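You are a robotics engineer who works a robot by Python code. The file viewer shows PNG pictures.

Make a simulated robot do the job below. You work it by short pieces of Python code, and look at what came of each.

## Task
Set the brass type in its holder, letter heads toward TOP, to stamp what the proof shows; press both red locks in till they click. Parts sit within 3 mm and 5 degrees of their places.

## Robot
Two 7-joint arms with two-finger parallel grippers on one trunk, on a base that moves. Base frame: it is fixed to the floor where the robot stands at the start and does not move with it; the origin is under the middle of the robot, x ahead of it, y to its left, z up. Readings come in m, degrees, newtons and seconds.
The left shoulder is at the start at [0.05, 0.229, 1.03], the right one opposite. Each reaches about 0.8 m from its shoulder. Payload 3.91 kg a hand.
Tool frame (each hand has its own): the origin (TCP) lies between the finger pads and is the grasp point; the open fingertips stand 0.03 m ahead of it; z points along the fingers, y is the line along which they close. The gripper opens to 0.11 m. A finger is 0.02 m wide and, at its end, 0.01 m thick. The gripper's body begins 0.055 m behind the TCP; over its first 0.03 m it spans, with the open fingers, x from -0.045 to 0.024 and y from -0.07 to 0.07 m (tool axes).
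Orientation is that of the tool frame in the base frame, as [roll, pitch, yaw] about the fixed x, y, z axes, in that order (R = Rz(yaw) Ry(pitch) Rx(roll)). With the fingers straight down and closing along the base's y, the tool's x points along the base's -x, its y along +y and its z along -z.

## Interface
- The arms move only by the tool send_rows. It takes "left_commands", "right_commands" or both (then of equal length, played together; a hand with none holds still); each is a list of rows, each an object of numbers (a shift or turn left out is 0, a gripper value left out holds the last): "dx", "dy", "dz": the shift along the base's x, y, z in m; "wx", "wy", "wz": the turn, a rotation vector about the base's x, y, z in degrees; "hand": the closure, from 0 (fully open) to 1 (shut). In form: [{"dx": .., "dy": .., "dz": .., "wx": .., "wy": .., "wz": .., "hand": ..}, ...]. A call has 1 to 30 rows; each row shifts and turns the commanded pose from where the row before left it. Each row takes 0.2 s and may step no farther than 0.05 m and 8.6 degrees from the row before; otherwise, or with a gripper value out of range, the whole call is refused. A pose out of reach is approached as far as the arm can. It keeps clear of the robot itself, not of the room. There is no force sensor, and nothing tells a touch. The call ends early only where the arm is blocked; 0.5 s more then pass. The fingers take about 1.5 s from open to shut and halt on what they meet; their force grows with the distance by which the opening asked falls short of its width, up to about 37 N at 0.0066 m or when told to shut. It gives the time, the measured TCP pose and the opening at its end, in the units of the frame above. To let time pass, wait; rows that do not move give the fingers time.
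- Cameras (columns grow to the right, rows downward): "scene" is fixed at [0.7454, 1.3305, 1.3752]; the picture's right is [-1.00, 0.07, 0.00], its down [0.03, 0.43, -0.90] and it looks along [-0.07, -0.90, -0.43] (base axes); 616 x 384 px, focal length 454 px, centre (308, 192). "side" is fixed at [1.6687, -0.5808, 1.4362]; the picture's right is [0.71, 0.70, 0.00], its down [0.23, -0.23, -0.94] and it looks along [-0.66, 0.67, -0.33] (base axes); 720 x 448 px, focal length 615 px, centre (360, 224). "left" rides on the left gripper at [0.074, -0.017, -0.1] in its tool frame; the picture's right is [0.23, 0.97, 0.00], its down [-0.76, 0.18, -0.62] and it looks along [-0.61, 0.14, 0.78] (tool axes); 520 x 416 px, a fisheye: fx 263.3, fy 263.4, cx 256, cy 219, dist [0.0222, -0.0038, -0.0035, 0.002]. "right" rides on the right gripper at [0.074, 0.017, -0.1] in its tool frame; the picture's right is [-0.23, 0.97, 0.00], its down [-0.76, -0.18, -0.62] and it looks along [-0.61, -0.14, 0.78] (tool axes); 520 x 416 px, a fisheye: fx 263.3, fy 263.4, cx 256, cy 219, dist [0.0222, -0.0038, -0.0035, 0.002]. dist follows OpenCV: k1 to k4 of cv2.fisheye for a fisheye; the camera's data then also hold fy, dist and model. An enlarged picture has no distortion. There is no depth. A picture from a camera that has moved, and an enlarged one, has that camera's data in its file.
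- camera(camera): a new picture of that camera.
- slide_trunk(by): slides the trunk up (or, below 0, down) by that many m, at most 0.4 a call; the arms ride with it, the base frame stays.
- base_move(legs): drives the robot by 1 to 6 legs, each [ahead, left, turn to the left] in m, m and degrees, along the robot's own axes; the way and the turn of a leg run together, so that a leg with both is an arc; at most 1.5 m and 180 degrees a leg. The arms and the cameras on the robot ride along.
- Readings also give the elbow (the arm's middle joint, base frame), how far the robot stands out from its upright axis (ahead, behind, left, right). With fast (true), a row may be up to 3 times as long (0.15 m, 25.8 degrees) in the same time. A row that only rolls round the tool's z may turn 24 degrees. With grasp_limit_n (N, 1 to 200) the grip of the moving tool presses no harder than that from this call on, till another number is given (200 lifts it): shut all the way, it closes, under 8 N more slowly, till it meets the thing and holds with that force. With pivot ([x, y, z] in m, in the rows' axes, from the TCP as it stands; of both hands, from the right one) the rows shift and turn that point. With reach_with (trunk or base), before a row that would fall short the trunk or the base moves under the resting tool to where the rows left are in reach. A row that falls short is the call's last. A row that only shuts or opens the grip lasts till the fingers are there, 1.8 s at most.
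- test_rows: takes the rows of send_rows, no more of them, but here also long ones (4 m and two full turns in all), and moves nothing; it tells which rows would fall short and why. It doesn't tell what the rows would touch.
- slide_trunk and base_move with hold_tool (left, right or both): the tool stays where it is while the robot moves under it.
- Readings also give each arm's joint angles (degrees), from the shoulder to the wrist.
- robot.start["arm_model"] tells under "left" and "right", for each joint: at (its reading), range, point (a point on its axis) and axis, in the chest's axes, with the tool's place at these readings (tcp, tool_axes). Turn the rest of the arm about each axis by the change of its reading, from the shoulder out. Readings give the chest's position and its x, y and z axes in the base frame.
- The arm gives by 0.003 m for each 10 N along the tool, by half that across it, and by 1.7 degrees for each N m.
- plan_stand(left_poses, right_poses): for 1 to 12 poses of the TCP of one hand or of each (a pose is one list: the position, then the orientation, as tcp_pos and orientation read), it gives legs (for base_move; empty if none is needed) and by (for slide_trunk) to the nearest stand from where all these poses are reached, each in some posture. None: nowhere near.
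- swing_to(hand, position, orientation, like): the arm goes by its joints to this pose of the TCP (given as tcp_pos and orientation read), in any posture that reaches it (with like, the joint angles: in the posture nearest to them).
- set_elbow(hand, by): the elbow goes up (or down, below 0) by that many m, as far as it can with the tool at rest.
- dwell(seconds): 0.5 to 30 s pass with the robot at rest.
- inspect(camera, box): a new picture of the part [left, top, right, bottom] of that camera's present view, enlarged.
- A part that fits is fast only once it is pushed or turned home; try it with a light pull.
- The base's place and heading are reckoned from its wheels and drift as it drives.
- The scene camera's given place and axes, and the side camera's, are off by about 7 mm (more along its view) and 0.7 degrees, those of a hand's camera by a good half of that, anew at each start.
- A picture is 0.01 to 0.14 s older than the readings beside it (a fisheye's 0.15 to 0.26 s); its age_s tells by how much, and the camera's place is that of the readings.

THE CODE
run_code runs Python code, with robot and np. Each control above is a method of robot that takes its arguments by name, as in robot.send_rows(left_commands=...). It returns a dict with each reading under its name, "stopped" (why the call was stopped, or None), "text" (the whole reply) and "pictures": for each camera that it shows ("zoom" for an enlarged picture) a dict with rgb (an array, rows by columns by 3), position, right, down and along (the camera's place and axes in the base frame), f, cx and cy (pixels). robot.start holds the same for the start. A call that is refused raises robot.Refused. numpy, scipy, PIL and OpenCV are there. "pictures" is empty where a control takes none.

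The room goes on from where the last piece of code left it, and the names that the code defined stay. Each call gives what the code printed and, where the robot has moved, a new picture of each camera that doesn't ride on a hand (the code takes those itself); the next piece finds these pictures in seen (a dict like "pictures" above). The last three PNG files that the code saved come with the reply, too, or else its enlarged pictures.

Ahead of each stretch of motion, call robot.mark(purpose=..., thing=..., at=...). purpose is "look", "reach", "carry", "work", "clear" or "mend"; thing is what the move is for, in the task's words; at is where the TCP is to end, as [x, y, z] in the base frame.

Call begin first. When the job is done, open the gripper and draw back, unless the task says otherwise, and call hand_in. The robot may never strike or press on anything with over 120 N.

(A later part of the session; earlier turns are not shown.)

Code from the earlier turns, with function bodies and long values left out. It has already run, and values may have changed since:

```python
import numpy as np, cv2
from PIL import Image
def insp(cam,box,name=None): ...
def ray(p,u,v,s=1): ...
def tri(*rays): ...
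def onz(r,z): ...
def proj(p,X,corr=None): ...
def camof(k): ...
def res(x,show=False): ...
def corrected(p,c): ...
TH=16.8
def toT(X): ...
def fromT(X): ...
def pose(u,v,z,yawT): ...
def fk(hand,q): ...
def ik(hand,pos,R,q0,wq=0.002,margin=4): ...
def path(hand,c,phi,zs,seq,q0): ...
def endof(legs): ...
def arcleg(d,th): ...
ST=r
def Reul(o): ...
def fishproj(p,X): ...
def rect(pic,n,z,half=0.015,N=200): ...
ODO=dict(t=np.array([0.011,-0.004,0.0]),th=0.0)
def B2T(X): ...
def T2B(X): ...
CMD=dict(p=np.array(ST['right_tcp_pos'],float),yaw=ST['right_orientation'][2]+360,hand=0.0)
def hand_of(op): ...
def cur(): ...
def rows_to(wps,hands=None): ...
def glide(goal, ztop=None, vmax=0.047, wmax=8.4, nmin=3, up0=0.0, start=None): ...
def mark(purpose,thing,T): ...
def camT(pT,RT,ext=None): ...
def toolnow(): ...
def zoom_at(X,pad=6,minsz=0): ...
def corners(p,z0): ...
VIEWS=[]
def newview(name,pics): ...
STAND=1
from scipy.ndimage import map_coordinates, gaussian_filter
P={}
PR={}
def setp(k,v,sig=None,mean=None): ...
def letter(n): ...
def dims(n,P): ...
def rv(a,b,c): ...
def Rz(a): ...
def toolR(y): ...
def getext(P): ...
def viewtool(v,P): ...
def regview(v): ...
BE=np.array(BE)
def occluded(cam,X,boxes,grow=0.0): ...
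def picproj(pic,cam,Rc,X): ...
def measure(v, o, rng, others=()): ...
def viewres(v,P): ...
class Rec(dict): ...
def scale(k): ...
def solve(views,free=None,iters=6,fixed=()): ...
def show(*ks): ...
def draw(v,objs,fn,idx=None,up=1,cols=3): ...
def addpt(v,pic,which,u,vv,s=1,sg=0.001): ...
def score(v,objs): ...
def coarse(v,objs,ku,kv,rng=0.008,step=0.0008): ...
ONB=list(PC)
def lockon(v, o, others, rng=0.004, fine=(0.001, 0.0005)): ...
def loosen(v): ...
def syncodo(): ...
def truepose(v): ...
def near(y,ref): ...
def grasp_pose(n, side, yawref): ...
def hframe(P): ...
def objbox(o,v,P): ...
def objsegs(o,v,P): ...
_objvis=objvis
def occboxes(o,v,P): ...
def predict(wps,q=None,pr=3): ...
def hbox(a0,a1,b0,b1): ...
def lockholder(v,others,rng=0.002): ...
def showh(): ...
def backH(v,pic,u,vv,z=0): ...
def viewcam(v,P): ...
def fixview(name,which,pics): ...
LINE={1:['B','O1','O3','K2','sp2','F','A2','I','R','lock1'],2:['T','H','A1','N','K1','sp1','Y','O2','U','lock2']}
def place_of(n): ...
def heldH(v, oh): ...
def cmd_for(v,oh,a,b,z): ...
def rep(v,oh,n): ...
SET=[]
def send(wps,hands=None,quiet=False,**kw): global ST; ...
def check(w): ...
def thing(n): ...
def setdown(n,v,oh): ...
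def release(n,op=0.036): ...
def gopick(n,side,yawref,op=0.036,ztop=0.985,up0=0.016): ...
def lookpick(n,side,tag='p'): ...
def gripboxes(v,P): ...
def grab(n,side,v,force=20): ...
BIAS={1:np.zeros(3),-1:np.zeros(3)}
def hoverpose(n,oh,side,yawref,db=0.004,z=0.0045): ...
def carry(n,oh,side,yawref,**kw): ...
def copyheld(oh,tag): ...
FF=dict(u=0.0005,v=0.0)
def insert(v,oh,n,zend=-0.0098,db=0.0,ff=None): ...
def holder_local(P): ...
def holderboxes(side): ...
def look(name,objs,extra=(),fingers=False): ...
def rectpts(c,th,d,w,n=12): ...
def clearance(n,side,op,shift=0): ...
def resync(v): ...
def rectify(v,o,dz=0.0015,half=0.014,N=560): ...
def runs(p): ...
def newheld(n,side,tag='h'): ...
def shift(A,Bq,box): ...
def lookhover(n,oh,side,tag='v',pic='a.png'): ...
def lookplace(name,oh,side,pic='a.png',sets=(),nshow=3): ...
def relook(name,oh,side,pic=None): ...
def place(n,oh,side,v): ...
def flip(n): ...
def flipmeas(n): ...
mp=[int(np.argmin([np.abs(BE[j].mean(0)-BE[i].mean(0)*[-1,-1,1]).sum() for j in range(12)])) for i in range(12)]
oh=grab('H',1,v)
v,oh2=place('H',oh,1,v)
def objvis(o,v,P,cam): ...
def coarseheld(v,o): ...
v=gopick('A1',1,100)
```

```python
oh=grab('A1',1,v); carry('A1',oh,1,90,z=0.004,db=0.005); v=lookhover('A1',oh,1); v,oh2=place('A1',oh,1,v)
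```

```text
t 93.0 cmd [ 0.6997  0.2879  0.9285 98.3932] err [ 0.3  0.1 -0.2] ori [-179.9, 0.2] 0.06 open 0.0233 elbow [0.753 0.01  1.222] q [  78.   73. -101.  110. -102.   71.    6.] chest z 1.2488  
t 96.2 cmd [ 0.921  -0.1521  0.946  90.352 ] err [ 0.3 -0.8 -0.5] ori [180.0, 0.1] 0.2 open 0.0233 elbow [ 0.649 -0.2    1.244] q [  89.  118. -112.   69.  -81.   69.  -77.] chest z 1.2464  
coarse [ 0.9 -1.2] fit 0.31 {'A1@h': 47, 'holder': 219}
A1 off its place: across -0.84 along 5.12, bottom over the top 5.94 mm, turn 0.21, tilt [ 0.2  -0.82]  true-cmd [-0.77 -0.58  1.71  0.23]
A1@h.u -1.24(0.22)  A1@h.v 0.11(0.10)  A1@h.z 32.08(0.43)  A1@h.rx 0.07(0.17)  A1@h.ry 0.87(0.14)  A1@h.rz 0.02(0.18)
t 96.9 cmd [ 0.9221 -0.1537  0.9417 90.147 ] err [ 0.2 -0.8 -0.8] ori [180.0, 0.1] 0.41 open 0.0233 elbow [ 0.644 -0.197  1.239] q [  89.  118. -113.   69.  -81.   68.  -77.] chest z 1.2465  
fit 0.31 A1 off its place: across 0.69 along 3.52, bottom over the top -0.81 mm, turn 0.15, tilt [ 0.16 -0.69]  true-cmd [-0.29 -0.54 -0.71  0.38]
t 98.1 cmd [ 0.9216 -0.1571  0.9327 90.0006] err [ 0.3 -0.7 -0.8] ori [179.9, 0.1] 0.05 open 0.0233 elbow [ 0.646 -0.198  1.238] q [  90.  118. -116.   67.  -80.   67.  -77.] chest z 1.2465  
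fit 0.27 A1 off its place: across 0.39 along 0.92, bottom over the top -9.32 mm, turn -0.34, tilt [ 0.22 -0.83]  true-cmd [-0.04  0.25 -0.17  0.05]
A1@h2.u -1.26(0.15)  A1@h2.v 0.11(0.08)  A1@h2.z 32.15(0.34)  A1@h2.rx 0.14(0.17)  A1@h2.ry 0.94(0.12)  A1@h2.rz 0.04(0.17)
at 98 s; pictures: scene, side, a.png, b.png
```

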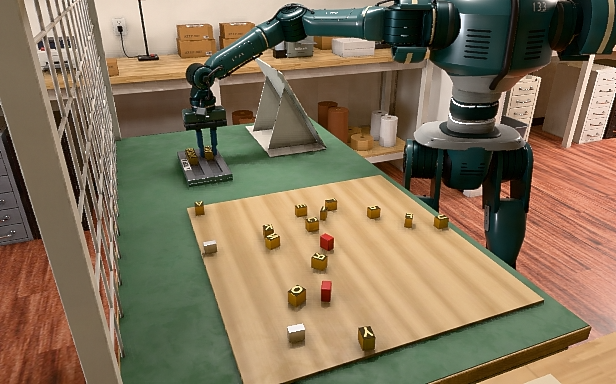

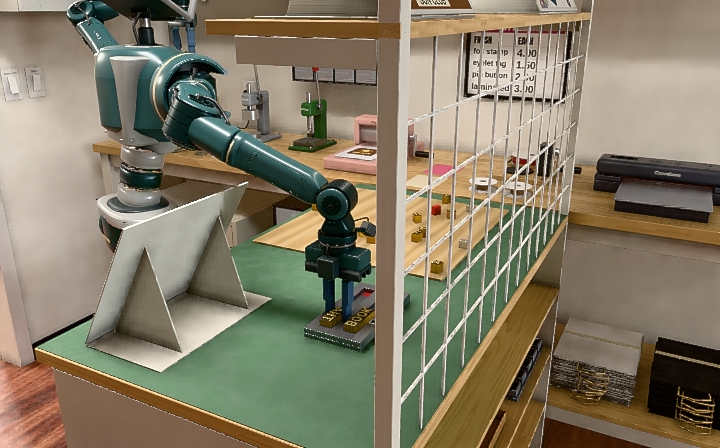

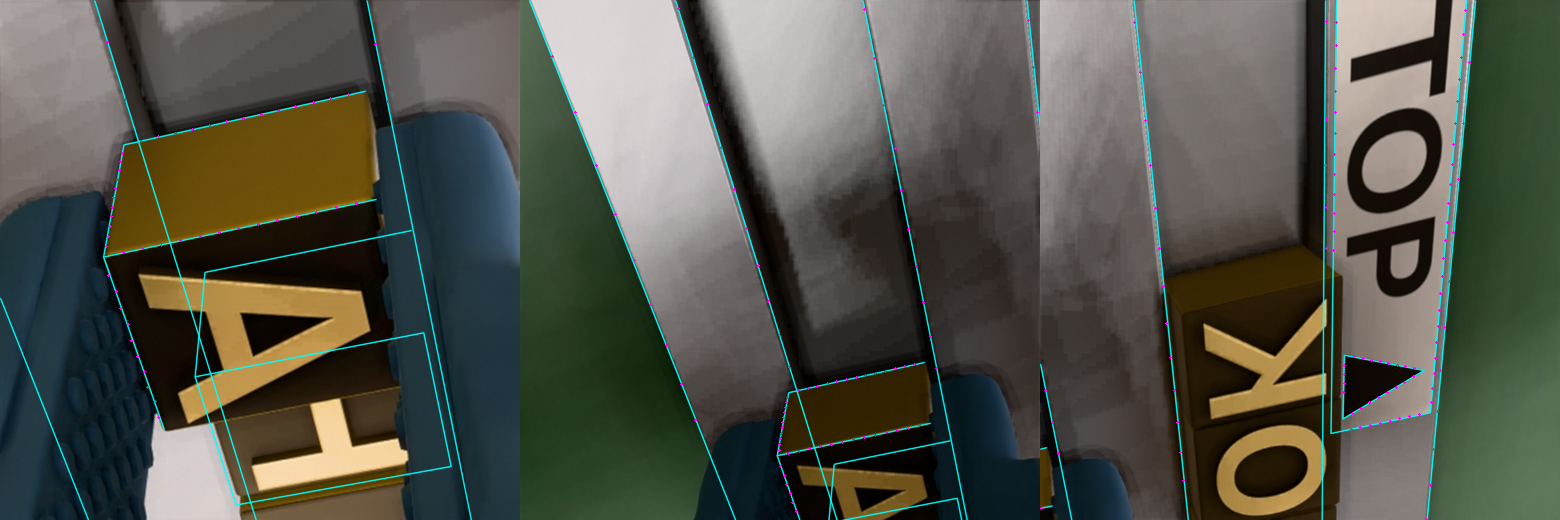

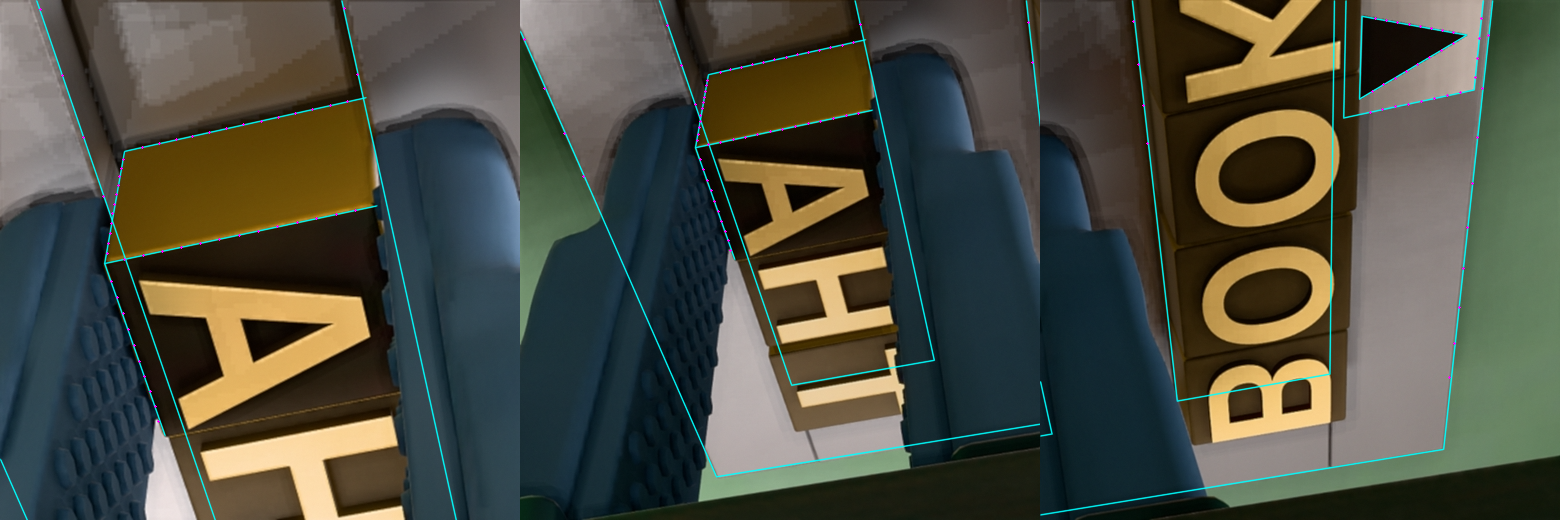

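```python
MARG=0.0016
def tipof(n): return {'sp':0.0125,'lock':0.0135}.get(letter(n),0.013)
def grasp_pose(n,side,yawref):
    D=dims(n,P); off=0.01-D[1]/2+MARG; th=P[n+'.th']
    c=np.array([P[n+'.u'],P[n+'.v'],P['zb']+tipof(n)+0.03])+Rz(th)@[0,off,0]
    return np.r_[c,near(th+90*side,yawref)]
def newheld(n,side,tag='h'):
    o=n+'@'+tag; D=dims(n,P); off=0.01-D[1]/2+MARG
    setp(o+'.u',-side*off,0.0008); setp(o+'.v',0,0.00015); setp(o+'.z',0.03+tipof(n)-D[2]/2,0.0006)
    setp(o+'.rx',0,0.2); setp(o+'.ry',0,0.3); setp(o+'.rz',0,0.3); return o
def gopick(n,side,yawref,op=0.036,ztop=0.985,up0=0.016):
    g=grasp_pose(n,side,yawref); w=glide(g+[0,0,0.024,0],ztop=ztop,up0=up0); check(w); w=w+[w[-1]]
    mark('reach',thing(n),g); hs=[None]*len(w)
    if abs(hand_of(op)-CMD['hand'])>0.01: hs[len(w)//2]=hand_of(op)
    send(w,hs); v=lookpick(n,side); resync(v); return v
def carry(n,oh,side,yawref,z=0.0045,db=0.0045):
    goal=hoverpose(n,oh,side,yawref,db=db,z=z); w=glide(goal,ztop=0.988,up0=0.012); check(w)
    mark('carry',thing(n),goal-[0,db,z+0.01,0]); send(w+[w[-1]])
setdown('A1',v,oh2); resync(v); release('A1'); flip('N'); flipmeas('N'); print(clearance('N',1,0.036)); v=gopick('N',1,100)
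Image.fromarray(rectify(v,'N')).save('c.png')
```

```text
t 98.7 cmd [ 0.9215 -0.1568  0.9325 90.0006] err [ 0.3 -1.5 -0.5] ori [179.9, 0.1] 0.05 open 0.0365 elbow [ 0.646 -0.198  1.238] q [  90.  118. -116.   67.  -80.   66.  -78.] chest z 1.2465  
[(np.float64(12.0), 'K1'), (np.float64(28.3), 'K1')]
t 102.1 cmd [  0.8864   0.3375   0.9524 110.715 ] err [-1.5 -0.5 -0.8] ori [-179.8, 0.1] 0.04 open 0.0365 elbow [0.752 0.079 1.222] q [ 82.  60. -99.  62. -86.  74. -44.] chest z 1.2504  
fit 0.36 ['N', 'K1', 'C'] pts 68 grasp-true [  0.37   1.57 -22.66  -0.06] true-cmd [-0.56 -1.32 -1.29  0.02]
wN 17.14(0.04)  d 23.79(0.03)  h 21.51(0.05)  zb 885.49(0.32)  ex -6.63(0.18)  ey 1.49(0.12)  ez 3.71(0.29)  erx 0.31(0.03)  ery 0.42(0.03)  erz 0.18(0.07)
at 102 s; pictures: scene, side, p.png, c.png
```

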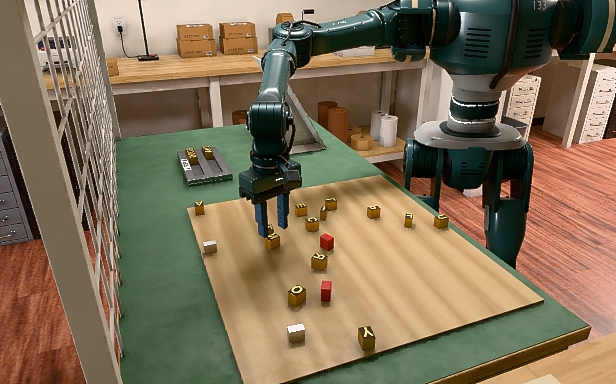

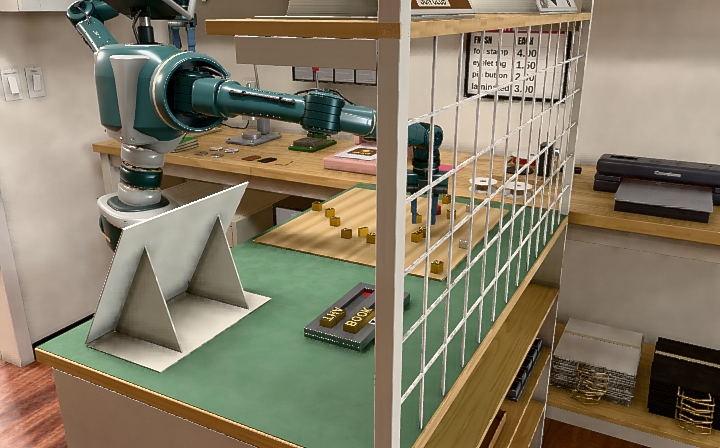

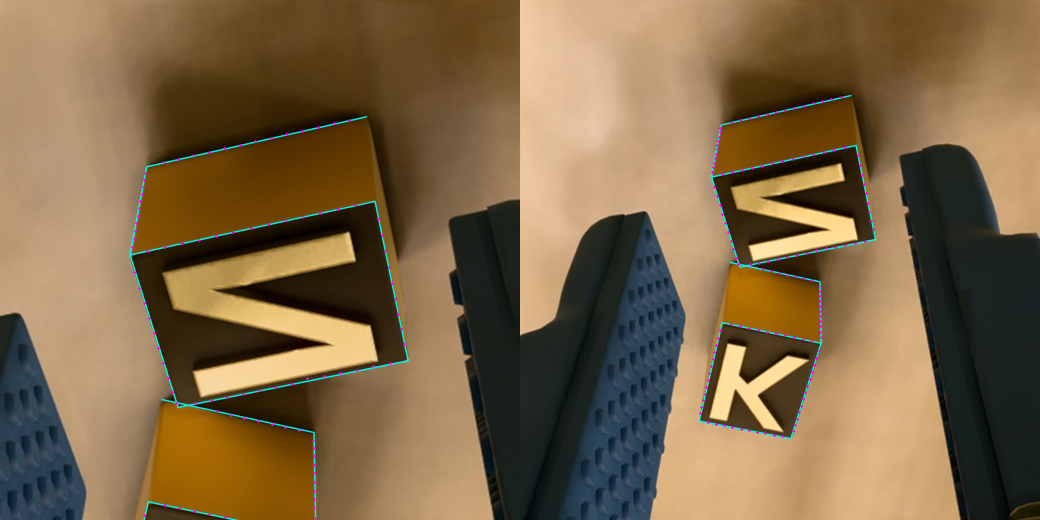

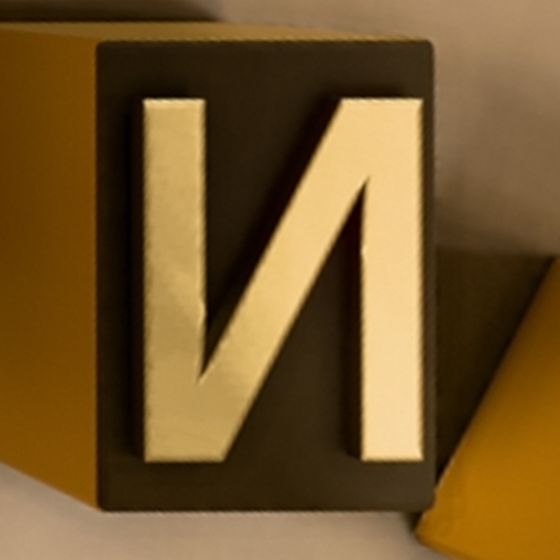

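```python
def insert(v,oh,n,zend=-0.0097,db=0.0,ff=None):
    a,b=place_of(n); b+=db+FF['v']; now,_=heldH(v,oh); e=now[1]-b; ff=FF['u'] if ff is None else ff
    st=[(0.85,0.0007,0.7),(0.65,-0.0025,0.9),(0.35,-0.006,1),(0.05,zend+0.0008,1),(0,zend,1)]
    if now[2]>0.0025: st=[(0.95,now[2]*0.55,0.5)]+st
    return send([cmd_for(v,oh,a+ff*g,b+e*f,z) for f,z,g in st])
BIAS[1]=np.array([-0.0004,0,0.])
oh=grab('N',1,v); carry('N',oh,1,90,db=0.005); v=lookhover('N',oh,1); v,oh2=place('N',oh,1,v)
```

```text
t 103.9 cmd [  0.8864   0.3377   0.9285 110.6437] err [-0.4  1.3  1.5] ori [-179.8, 0.0] 0.1 open 0.0236 elbow [0.749 0.091 1.214] q [ 79.  58. -99.  59. -85.  72. -46.] chest z 1.2504  
t 107.2 cmd [ 0.9215 -0.1329  0.9463 90.3485] err [0.2 0.9 0.9] ori [179.8, 0.1] -0.0 open 0.0236 elbow [ 0.648 -0.196  1.245] q [  88.  117. -112.   72.  -82.   68.  -73.] chest z 1.2503  
coarse [-0.   0.4] fit 0.21 {'N@h': 45, 'holder': 255}
N off its place: across 2.19 along 5.29, bottom over the top 5.43 mm, turn -0.04, tilt [-0.14  0.07]  true-cmd [1.39 0.42 1.59 0.02]
N@h.u -3.15(0.23)  N@h.v 0.21(0.10)  N@h.z 32.96(0.43)  N@h.rx -0.06(0.17)  N@h.ry -0.03(0.13)  N@h.rz 0.05(0.18)
t 108.1 cmd [ 0.9195 -0.1345  0.9425 90.3906] err [0.7 0.6 2.3] ori [179.9, 0.1] -0.05 open 0.0236 elbow [ 0.649 -0.195  1.244] q [  88.  117. -113.   72.  -82.   67.  -73.] chest z 1.2503  
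fit 0.28 N off its place: across -0.81 along 3.37, bottom over the top 0.68 mm, turn -0.06, tilt [-0.03  0.17]  true-cmd [ 0.49  0.16  0.66 -0.04]
Traceback (most recent call last):
  File "code50", line 8, in <module>
    oh=grab('N',1,v); carry('N',oh,1,90,db=0.005); v=lookhover('N',oh,1); v,oh2=place('N',oh,1,v)
                                                                                ~~~~~^^^^^^^^^^^^
  File "code45", line 26, in place
    if abs(heldH(v,oh)[0][0]-a)>0.0007: raise RuntimeError('still off')
                                        ^^^^^^^^^^^^^^^^^^^^^^^^^^^^^^^
RuntimeError: still off
at 108 s; pictures: scene, side, a.png
```

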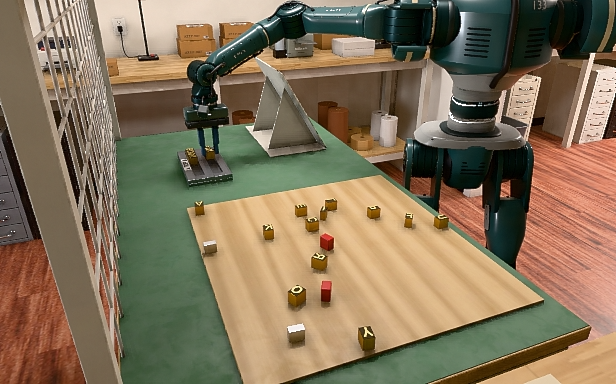

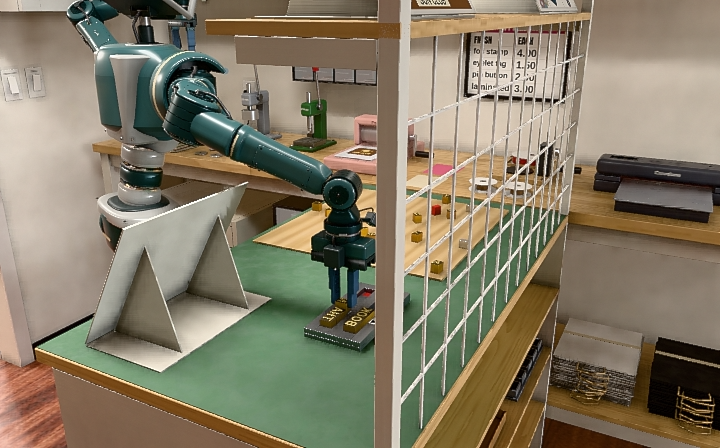

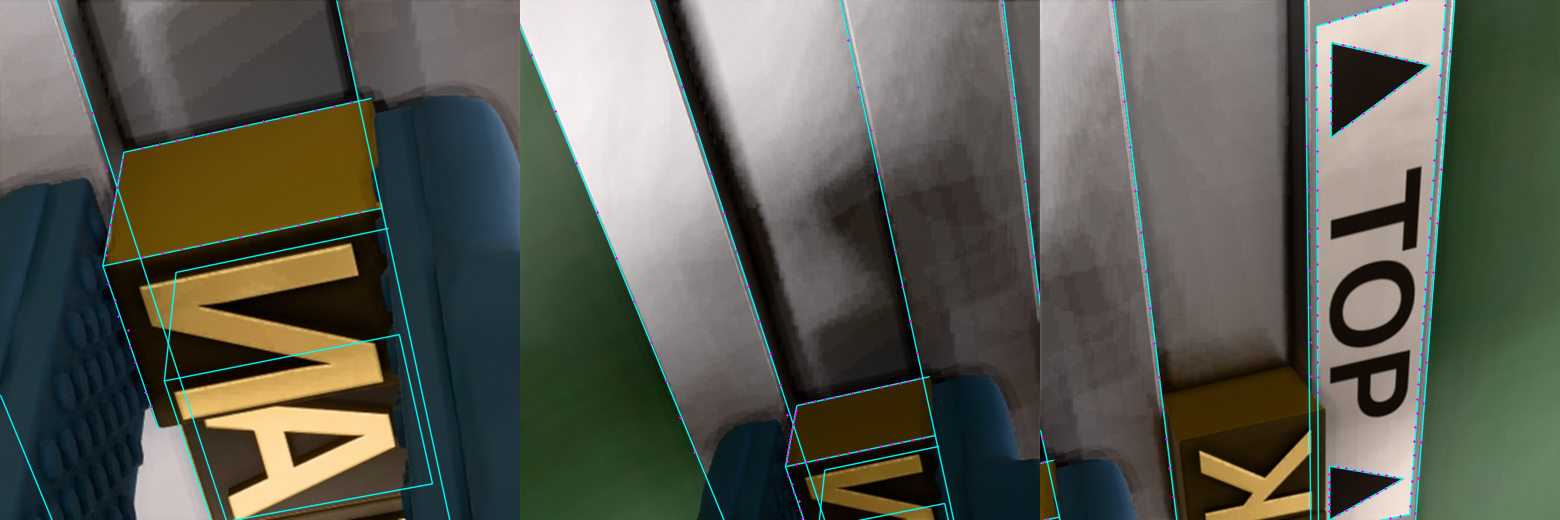

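```python
v=VIEWS[-1]; a,b=place_of('N'); e=heldH(v,oh)[0][1]-b
send([cmd_for(v,oh,a,b+e*f,z) for f,z in((0.95,0.0009),(0.85,0.0002),(0.65,-0.0025),(0.35,-0.006),(0.05,-0.0089),(0,-0.0097))])
oh2=copyheld(oh,'h2'); v=lookplace('Nx',oh2,1,pic='b.png')
```

```text
t 109.7 cmd [ 0.9203 -0.1379  0.9321 90.4511] err [1.7 0.  1.1] ori [179.8, 0.1] -0.21 open 0.0236 elbow [ 0.646 -0.199  1.241] q [  91.  117. -116.   70.  -82.   66.  -74.] chest z 1.2503  
fit 0.25 N off its place: across 0.04 along 0.47, bottom over the top -9.39 mm, turn -0.00, tilt [-0.13  0.19]  true-cmd [ 0.46  0.66  1.01 -0.1 ]
N@h2.u -3.22(0.16)  N@h2.v 0.22(0.08)  N@h2.z 33.00(0.34)  N@h2.rx -0.09(0.17)  N@h2.ry -0.11(0.12)  N@h2.rz -0.01(0.17)
at 110 s; pictures: scene, side, b.png
```

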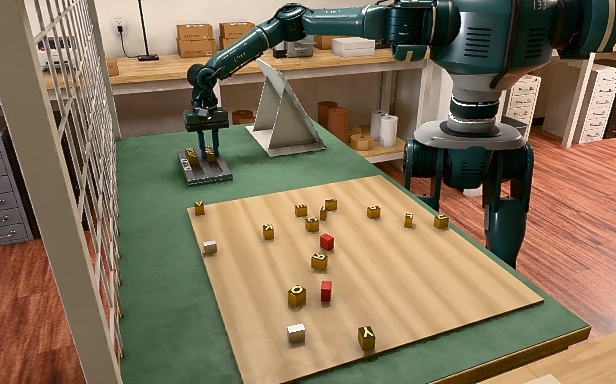

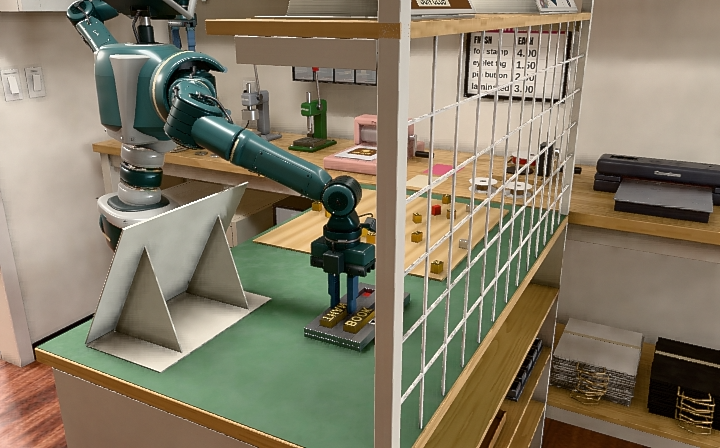

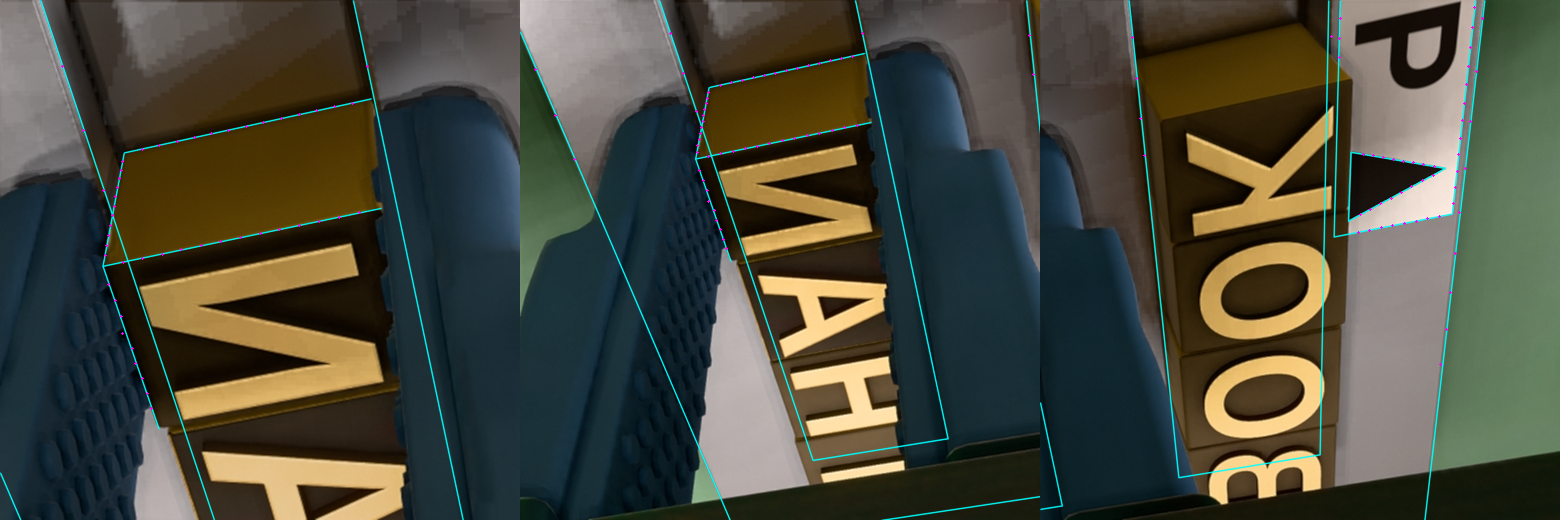

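```python
def place(n,oh,side,v):
    a,b=place_of(n); now,t=heldH(v,oh); ff=None
    if abs(now[0]-a)>0.003 or abs(now[3])>1.5 or np.abs(t).max()>1.2 or now[2]<0.0015 or not 0.0008<now[1]-b<0.008: raise RuntimeError('check the hover')
    if abs(now[0]-a)>0.0007:
        e=now[1]-b; aa=now[0]+(a-now[0])*0.9; z=min(0.0024,now[2]-0.0003)
        send([cmd_for(v,oh,aa+0.0001,b+e*0.85,(now[2]+z)/2),cmd_for(v,oh,aa+0.0002,b+e*0.7,z)]); v=relook(n+'w',oh,side); ff=0.0001
        if abs(heldH(v,oh)[0][0]-a)>0.001: raise RuntimeError('still off')
    insert(v,oh,n,ff=ff); oh2=copyheld(oh,'h2'); v=lookplace(n+'x',oh2,side,pic='b.png'); return v,oh2
def insert(v,oh,n,zend=-0.0097,db=0.0,ff=None):
    a,b=place_of(n); b+=db+FF['v']; now,_=heldH(v,oh); e=now[1]-b; ff=FF['u'] if ff is None else ff
    st=[(0.95,max(now[2]*0.6,min(now[2],0.0012)),0.5),(0.85,0.0005,0.7),(0.65,-0.0025,0.9),(0.35,-0.006,1),(0.05,zend+0.0008,1),(0,zend,1)]
    return send([cmd_for(v,oh,a+ff*g,b+e*f,z) for f,z,g in st])
FF['v']=-0.0001; BIAS[1]=np.zeros(3)
setdown('N',v,oh2); resync(v); release('N'); v=gopick('K1',1,0)
```

```text
t 110.2 cmd [ 0.9208 -0.1372  0.9331 90.4511] err [ 1.3 -0.8 -0. ] ori [179.9, 0.1] -0.21 open 0.0363 elbow [ 0.649 -0.196  1.242] q [  91.  117. -116.   70.  -82.   66.  -74.] chest z 1.2504  
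t 113.7 cmd [ 0.8874  0.2976  0.9525 -6.3775] err [ 0.2  0.4 -1.7] ori [-179.8, 0.3] 0.22 open 0.0363 elbow [0.754 0.042 1.228] q [  83.   68. -100.   70.  -86.   73.   73.] chest z 1.2468  
fit 0.1 ['K1'] pts 70 grasp-true [  0.51  -1.02 -22.76  -0.18] true-cmd [-0.6   1.08 -1.18  0.17]
wK 18.42(0.03)  d 23.78(0.03)  h 21.51(0.04)  zb 885.60(0.31)  ex -6.65(0.17)  ey 1.56(0.12)  ez 3.69(0.28)  erx 0.34(0.02)  ery 0.43(0.02)  erz 0.19(0.07)
at 114 s; pictures: scene, side, p.png
```

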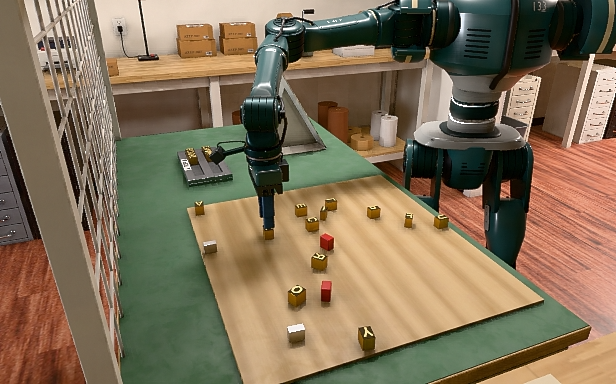

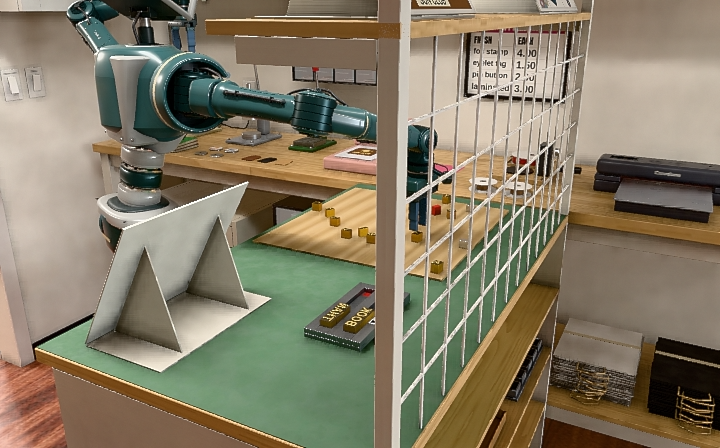

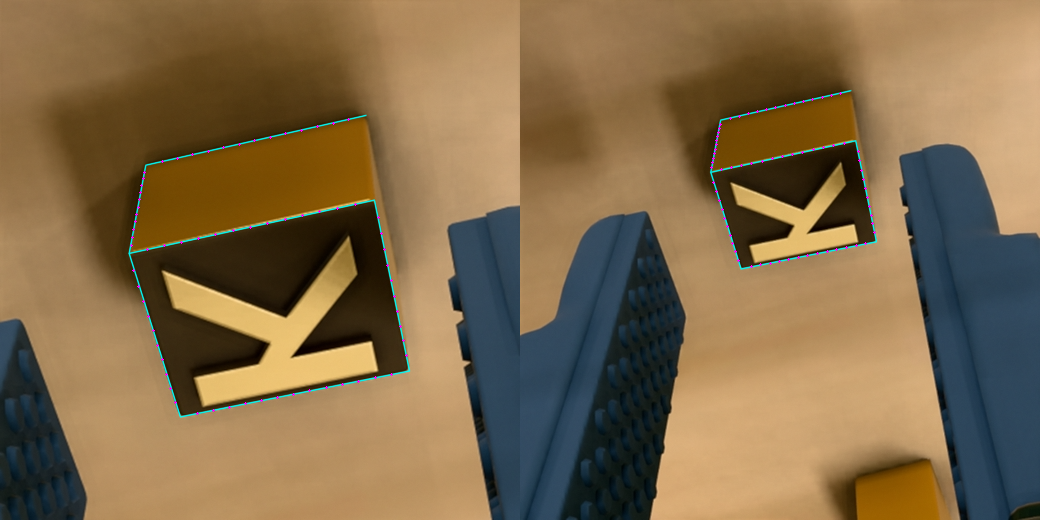

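```python
oh=grab('K1',1,v); carry('K1',oh,1,90,db=0.005); v=lookhover('K1',oh,1); v,oh2=place('K1',oh,1,v)
```

```text
t 115.7 cmd [ 0.8874  0.2976  0.9286 -6.5525] err [ 0.7 -1.   0.1] ori [-179.7, 0.2] 0.0 open 0.0234 elbow [0.752 0.044 1.221] q [  80.   67. -101.   68.  -86.   70.   72.] chest z 1.2468  
t 119.2 cmd [ 0.921  -0.1155  0.9463 90.3463] err [ 1.2 -1.7  0.3] ori [-179.8, -0.1] 0.1 open 0.0234 elbow [ 0.655 -0.194  1.247] q [  87.  116. -111.   73.  -81.   68.  -71.] chest z 1.2485  
coarse [-0.75  0.4 ] fit 0.23 {'K1@h': 46, 'holder': 262}
K1 off its place: across 1.33 along 2.88, bottom over the top 4.28 mm, turn 0.10, tilt [ 0.16 -0.2 ]  true-cmd [ 1.24 -1.52  0.2   0.15]
K1@h.u -3.13(0.22)  K1@h.v 0.21(0.10)  K1@h.z 32.68(0.42)  K1@h.rx -0.07(0.17)  K1@h.ry 0.07(0.13)  K1@h.rz 0.04(0.17)
t 120.0 cmd [ 0.92   -0.1164  0.9444 90.2431] err [ 1.5 -2.7  0.7] ori [-179.8, -0.1] 0.1 open 0.0234 elbow [ 0.652 -0.195  1.248] q [  87.  116. -111.   73.  -81.   68.  -71.] chest z 1.2484  
fit 0.29 K1 off its place: across 0.11 along 3.11, bottom over the top 3.20 mm, turn -0.03, tilt [ 0.14 -0.23]  true-cmd [ 1.   -0.45  1.    0.12]
t 121.5 cmd [ 0.92   -0.1196  0.9315 90.2701] err [-0.2  0.4  1.7] ori [-179.8, -0.1] 0.08 open 0.0234 elbow [ 0.656 -0.192  1.24 ] q [  89.  116. -114.   72.  -81.   66.  -71.] chest z 1.2478  
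fit 0.25 K1 off its place: across -0.54 along 0.19, bottom over the top -9.21 mm, turn -0.04, tilt [ 0.11 -0.07]  true-cmd [ 0.36 -0.1   1.47  0.07]
K1@h2.u -3.15(0.16)  K1@h2.v 0.19(0.08)  K1@h2.z 32.65(0.34)  K1@h2.rx -0.07(0.19)  K1@h2.ry -0.06(0.12)  K1@h2.rz 0.04(0.17)
at 121 s; pictures: scene, side, a.png, b.png
```

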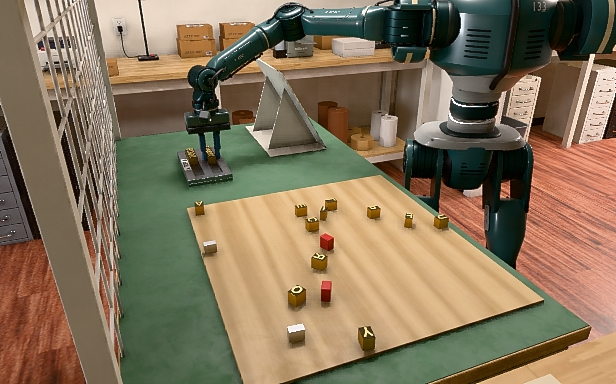

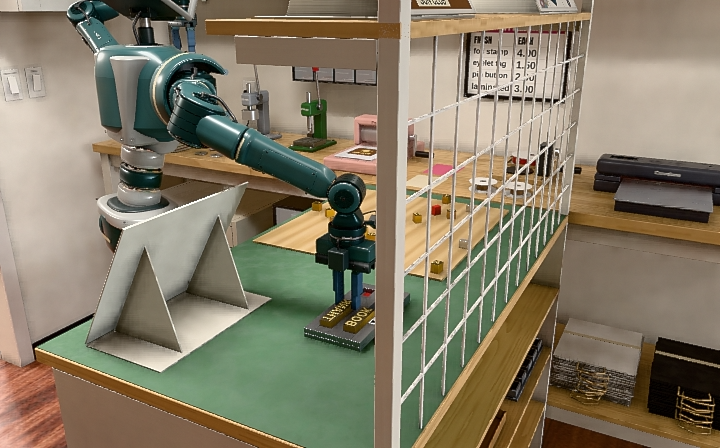

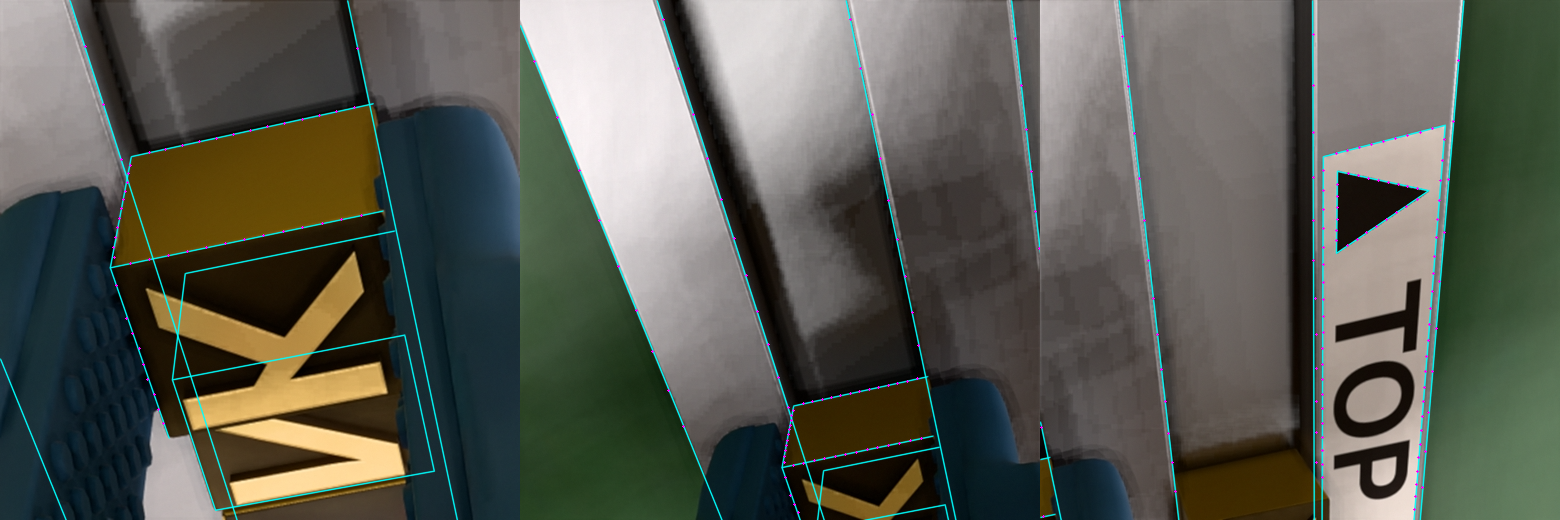

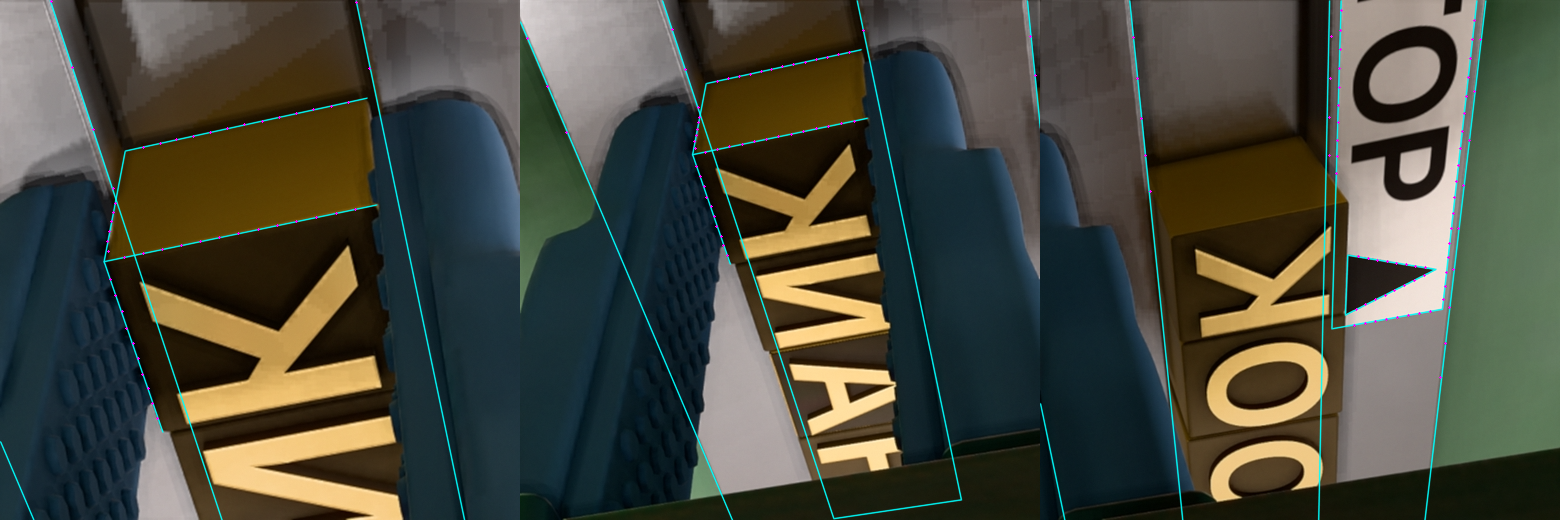

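```python
setdown('K1',v,oh2); resync(v); release('K1')
def basepose():
    x,y,h=ST['robot x, y, heading']; return B2T([x,y,0])[:2],h-TH+ODO['th']
def drive(cT,phi):
    global ST,STAND
    c0,h0=basepose(); x0,y0,hb0=ST['robot x, y, heading']
    leg=arcleg(Rz(-h0)[:2,:2]@(np.array(cT)-c0),phi-h0); print('leg',leg)
    r=robot.base_move(legs=[leg]); ST=r; x1,y1,hb1=r['robot x, y, heading']
    CMD['p']=Rz(hb1-hb0)@(CMD['p']-[x0,y0,0])+[x1,y1,0]; CMD['yaw']+=hb1-hb0
    s0='s%d.'%STAND; STAND+=1; s='s%d.'%STAND
    setp(s+'u',P[s0+'u'],0.02); setp(s+'v',P[s0+'v'],0.02); setp(s+'th',P[s0+'th'],1.5)
    print(r['stopped'],{k:v for k,v in r.items() if k not in robot.start},basepose(),cur(),(np.array(r['right_tcp_pos'])-CMD['p'])*1e3,r['right_orientation']); return r
def before(goal,cT,phi):
    c0,h0=basepose(); return np.r_[Rz(h0-phi)[:2,:2]@(np.array(goal[:2])-cT)+c0,goal[2],goal[3]+h0-phi]
print(basepose(),P['sp1.th'])
if abs(P['sp1.th'])>90: flip('sp1'); flipmeas('sp1')
g=grasp_pose('sp1',1,90); cT=np.array([0.222,0.276]); goal=before(np.r_[g[0]-0.008,g[1]-0.008,1.02,g[3]],cT,70); print(g,goal)
w=glide(goal,ztop=1.02,up0=0.016); check(w); mark('reach','silver spacer',g); send(w)
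r=drive(cT,70)
if r['stopped'] is None:
    r=robot.slide_trunk(by=-0.04); ST=r; CMD['p'][2]-=0.04; print(r['text'])
```

```text
t 122.3 cmd [ 0.9203 -0.1197  0.933  90.2701] err [-0.1 -0.7 -0.9] ori [-179.8, -0.1] 0.08 open 0.0366 elbow [ 0.655 -0.19   1.241] q [  89.  116. -114.   72.  -81.   66.  -71.] chest z 1.2477  
(array([0.2183, 0.0863]), np.float64(64.94790260282909)) 175.3021480717572
[ 0.9304  0.5881  0.9281 85.3021] [ 0.9428  0.3275  1.02   80.2501]
t 125.5 cmd [ 0.9428  0.3275  1.02   80.2501] err [ 1.1 -0.2  0. ] ori [-179.8, 0.1] 0.3 open 0.0366 elbow [0.752 0.098 1.235] q [ 86.  57. -91.  45. -88.  85. -27.] chest z 1.2506  
leg [0.1767500176151966, 0.06928193137155032, 5.052097397170911]
None {} (array([0.2198, 0.2777]), np.float64(69.94790260282909)) [ 0.9205  0.5812  1.02   85.2501] [ 3.4973 -0.4885 -1.    ] [-179.8, 0.1, 103.4]
clock: 128.5
left_tcp_pos: [-0.2553, 0.6232, 1.2817]
left_orientation: [180.0, -0.1, -92.3]
left_opening: 0.1099
left_joint angles: [18.8, 119.1, 13.9, 109.6, 129.8, -109.1, 25.3]
left_elbow: [-0.3701, 0.3665, 1.3598]
right_tcp_pos: [0.7043, 0.8308, 0.9796]
right_orientation: [-179.8, 0.0, 103.4]
right_opening: 0.0366
right_joint angles: [86.2, 56.9, -91.7, 45.3, -87.9, 85.2, -27.3]
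right_elbow: [0.6125, 0.546, 1.194]
trunk travel left (down, up): [-0.43, 0.073]
robot x, y, heading: [0.1259, 0.328, 87.8]
stands out: [0.625, 0.295, 0.57, 0.618]
chest position: [0.1259, 0.3293, 1.2081]
chest axes: [[0.0396, 0.9992, 0.0001], [-0.9992, 0.0396, 0.0], [0.0, -0.0001, 1.0]]
at 128 s; pictures: scene, side
```

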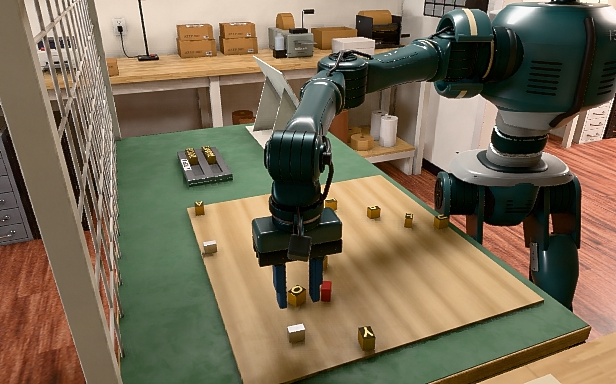

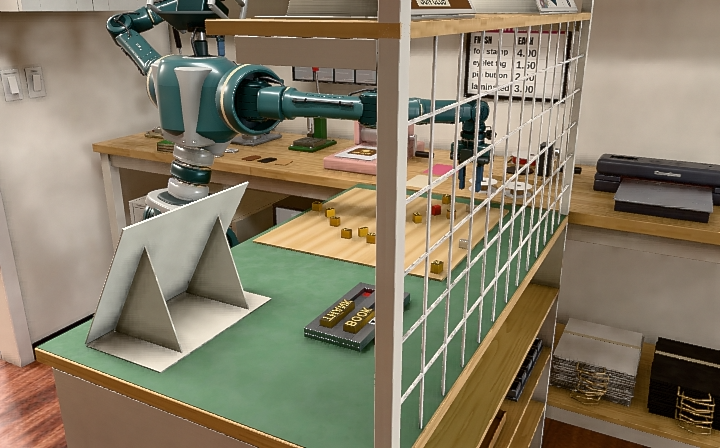

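```python
CMD['p']=np.array(ST['right_tcp_pos'])
objs=['sp1','Y','O2','lock2']
v=look('sp1a',objs,fingers=True); s='s%d.'%STAND
print(coarse(v,['sp1','Y','O2'],s+'u',s+'v',0.008,0.001))
for o in ['sp1','Y','O2']: lockon(v,o,ONB,rng=0.003)
print(solve(VIEWS,iters=10)[-1]); syncodo(); resync(v); show(s+'u',s+'v',s+'th','wsp','hs','wY'); print(cur(),basepose(),grasp_pose('sp1',1,90))
draw(v,objs,'a.png')
```

```text
[ 1. -1.]
0.2
s2.u -1.33(3.12)  s2.v 6.17(4.99)  s2.th -1.20(0.31)  wsp 12.61(0.05)  hs 19.68(0.17)  wY 18.13(0.06)
[ 0.9245  0.5788  0.9802 85.0992] (array([0.2198, 0.2792]), np.float64(69.79700873413229)) [ 0.9306  0.5882  0.9281 84.6845]
at 128 s; pictures: a.png
```

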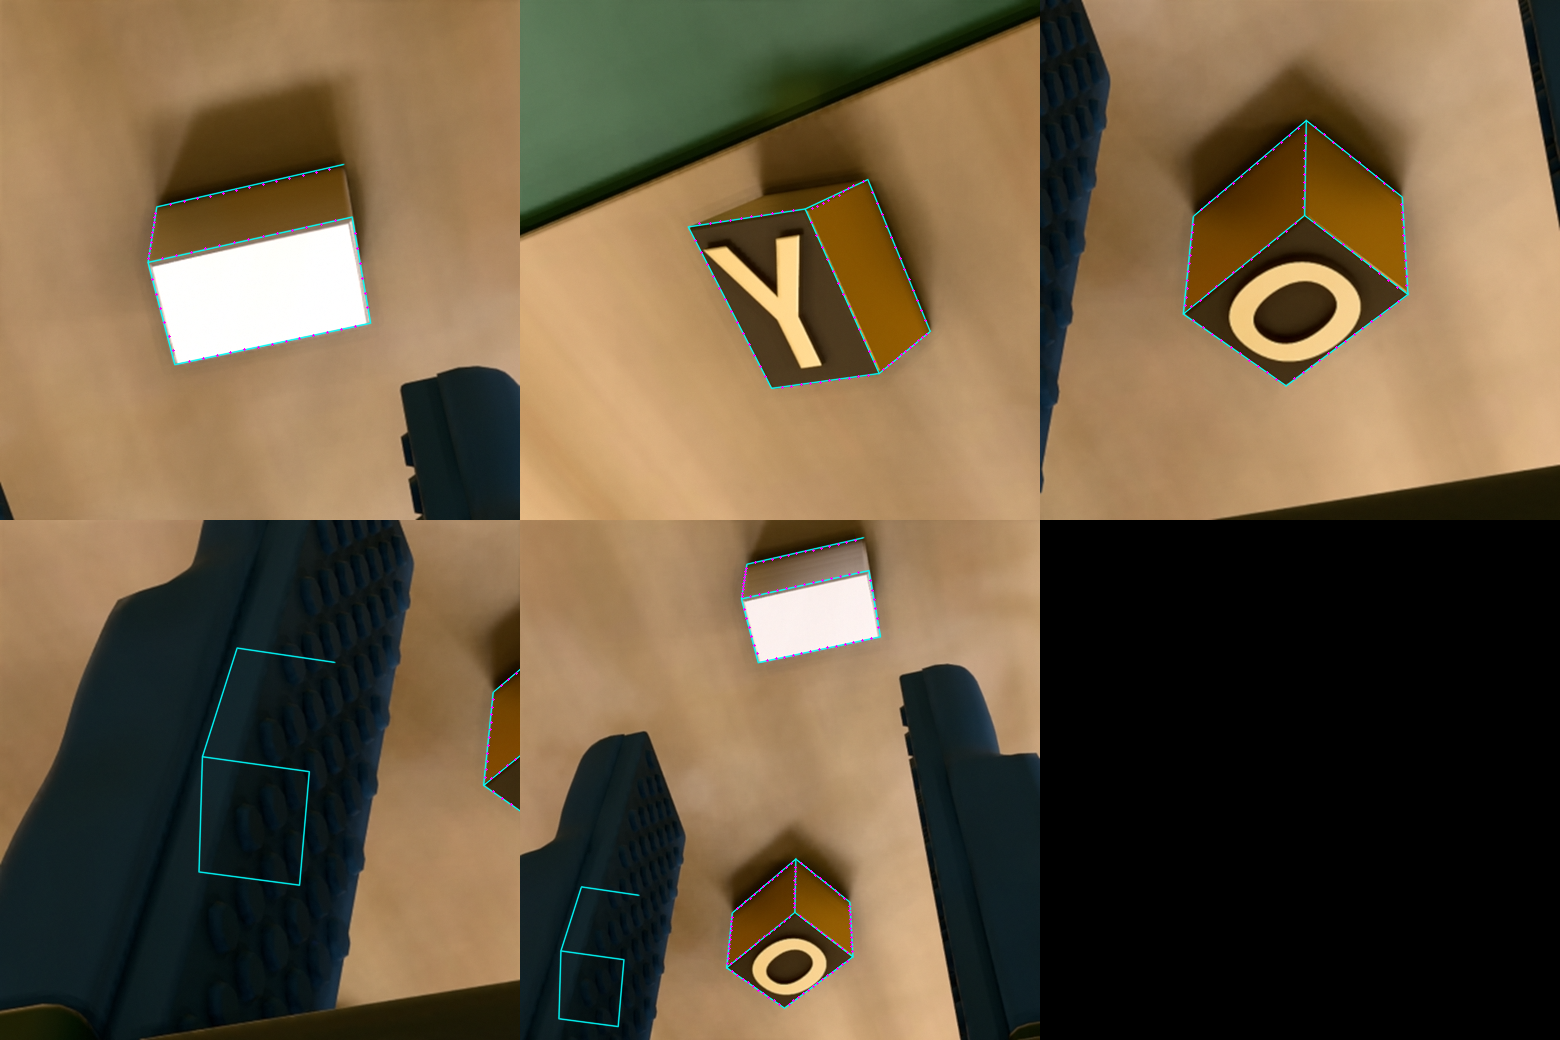

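```python
def grab(n,side,v,force=20):
    g=grasp_pose(n,side,cur()[3]); goal=g+(cur()-truepose(v)); mark('reach',thing(n),g)
    if cur()[2]-goal[2]>0.035:
        a=cur(); w=[np.r_[a[:2]+(goal[:2]-a[:2])*f,a[2]+(goal[2]-a[2])*h,a[3]+(goal[3]-a[3])*f] for f,h in((0.4,0.15),(0.9,0.45),(1,0.72),(1,0.92),(1,1))]
    else: w=glide(goal)
    check(w); r=send(w+[w[-1]],[None]*len(w)+[1.0],grasp_limit_n=force)
    if not 0.0205<r['right_opening']<0.0245: raise RuntimeError('odd opening')
    ONB.remove(n); return newheld(n,side)
oh=grab('sp1',1,v); carry('sp1',oh,1,90,db=0.008,z=0.019)
def lookfar(n,oh,side,tag='f',pic='a.png'):
    v=look(n+tag,[oh],extra=holderboxes(side)); oth=[oh,'holder']+SET; s='s%d.'%STAND
    print('coarse',coarseheld(v,oh),end=' '); lockon(v,oh,oth,rng=0,fine=(0.0005,0.0004)); lockholder(v,oth,0.008)
    r=solve(VIEWS,iters=12); syncodo(); print('fit',r[-1],{o:len(m) for o,m in v['meas'].items()})
    rep(v,oh,n); show(*[oh+'.'+a for a in('u','v','z','rx','ry','rz')]); show(s+'u',s+'v',s+'th')
    draw(v,['holder',oh],pic,idx=[0,3,4,5,6,7],cols=3); return v
v=lookfar('sp1',oh,1)
```

```text
t 130.8 cmd [ 0.9306  0.5882  0.9281 84.3771] err [-0.3 -0.1 -0.7] ori [-179.8, 0.1] 0.52 open 0.0232 elbow [0.735 0.363 1.17 ] q [ 80.  51. -91.  35. -86.  80. -32.] chest z 1.2081  
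t 135.0 cmd [ 0.9208 -0.0939  0.9603 90.3681] err [-0.2  0.2 -1.4] ori [-179.9, 0.0] 0.33 open 0.0232 elbow [ 0.638 -0.     1.194] q [  93.  127. -104.   43.  -83.   81. -105.] chest z 1.2091  
coarse [-0.3 -0.4] fit 0.24 {'sp1@h': 53, 'holder': 260}
sp1 off its place: across -0.13 along 7.74, bottom over the top 16.94 mm, turn 0.49, tilt [ 0.14 -0.18]  true-cmd [-0.66  0.73 -1.91  0.4 ]
sp1@h.u -5.85(0.21)  sp1@h.v -0.04(0.09)  sp1@h.z 32.80(0.35)  sp1@h.rx 0.04(0.18)  sp1@h.ry 0.18(0.20)  sp1@h.rz -0.04(0.18)
s2.u -0.74(1.22)  s2.v 4.82(2.28)  s2.th -1.15(0.15)
at 135 s; pictures: scene, side, a.png
```

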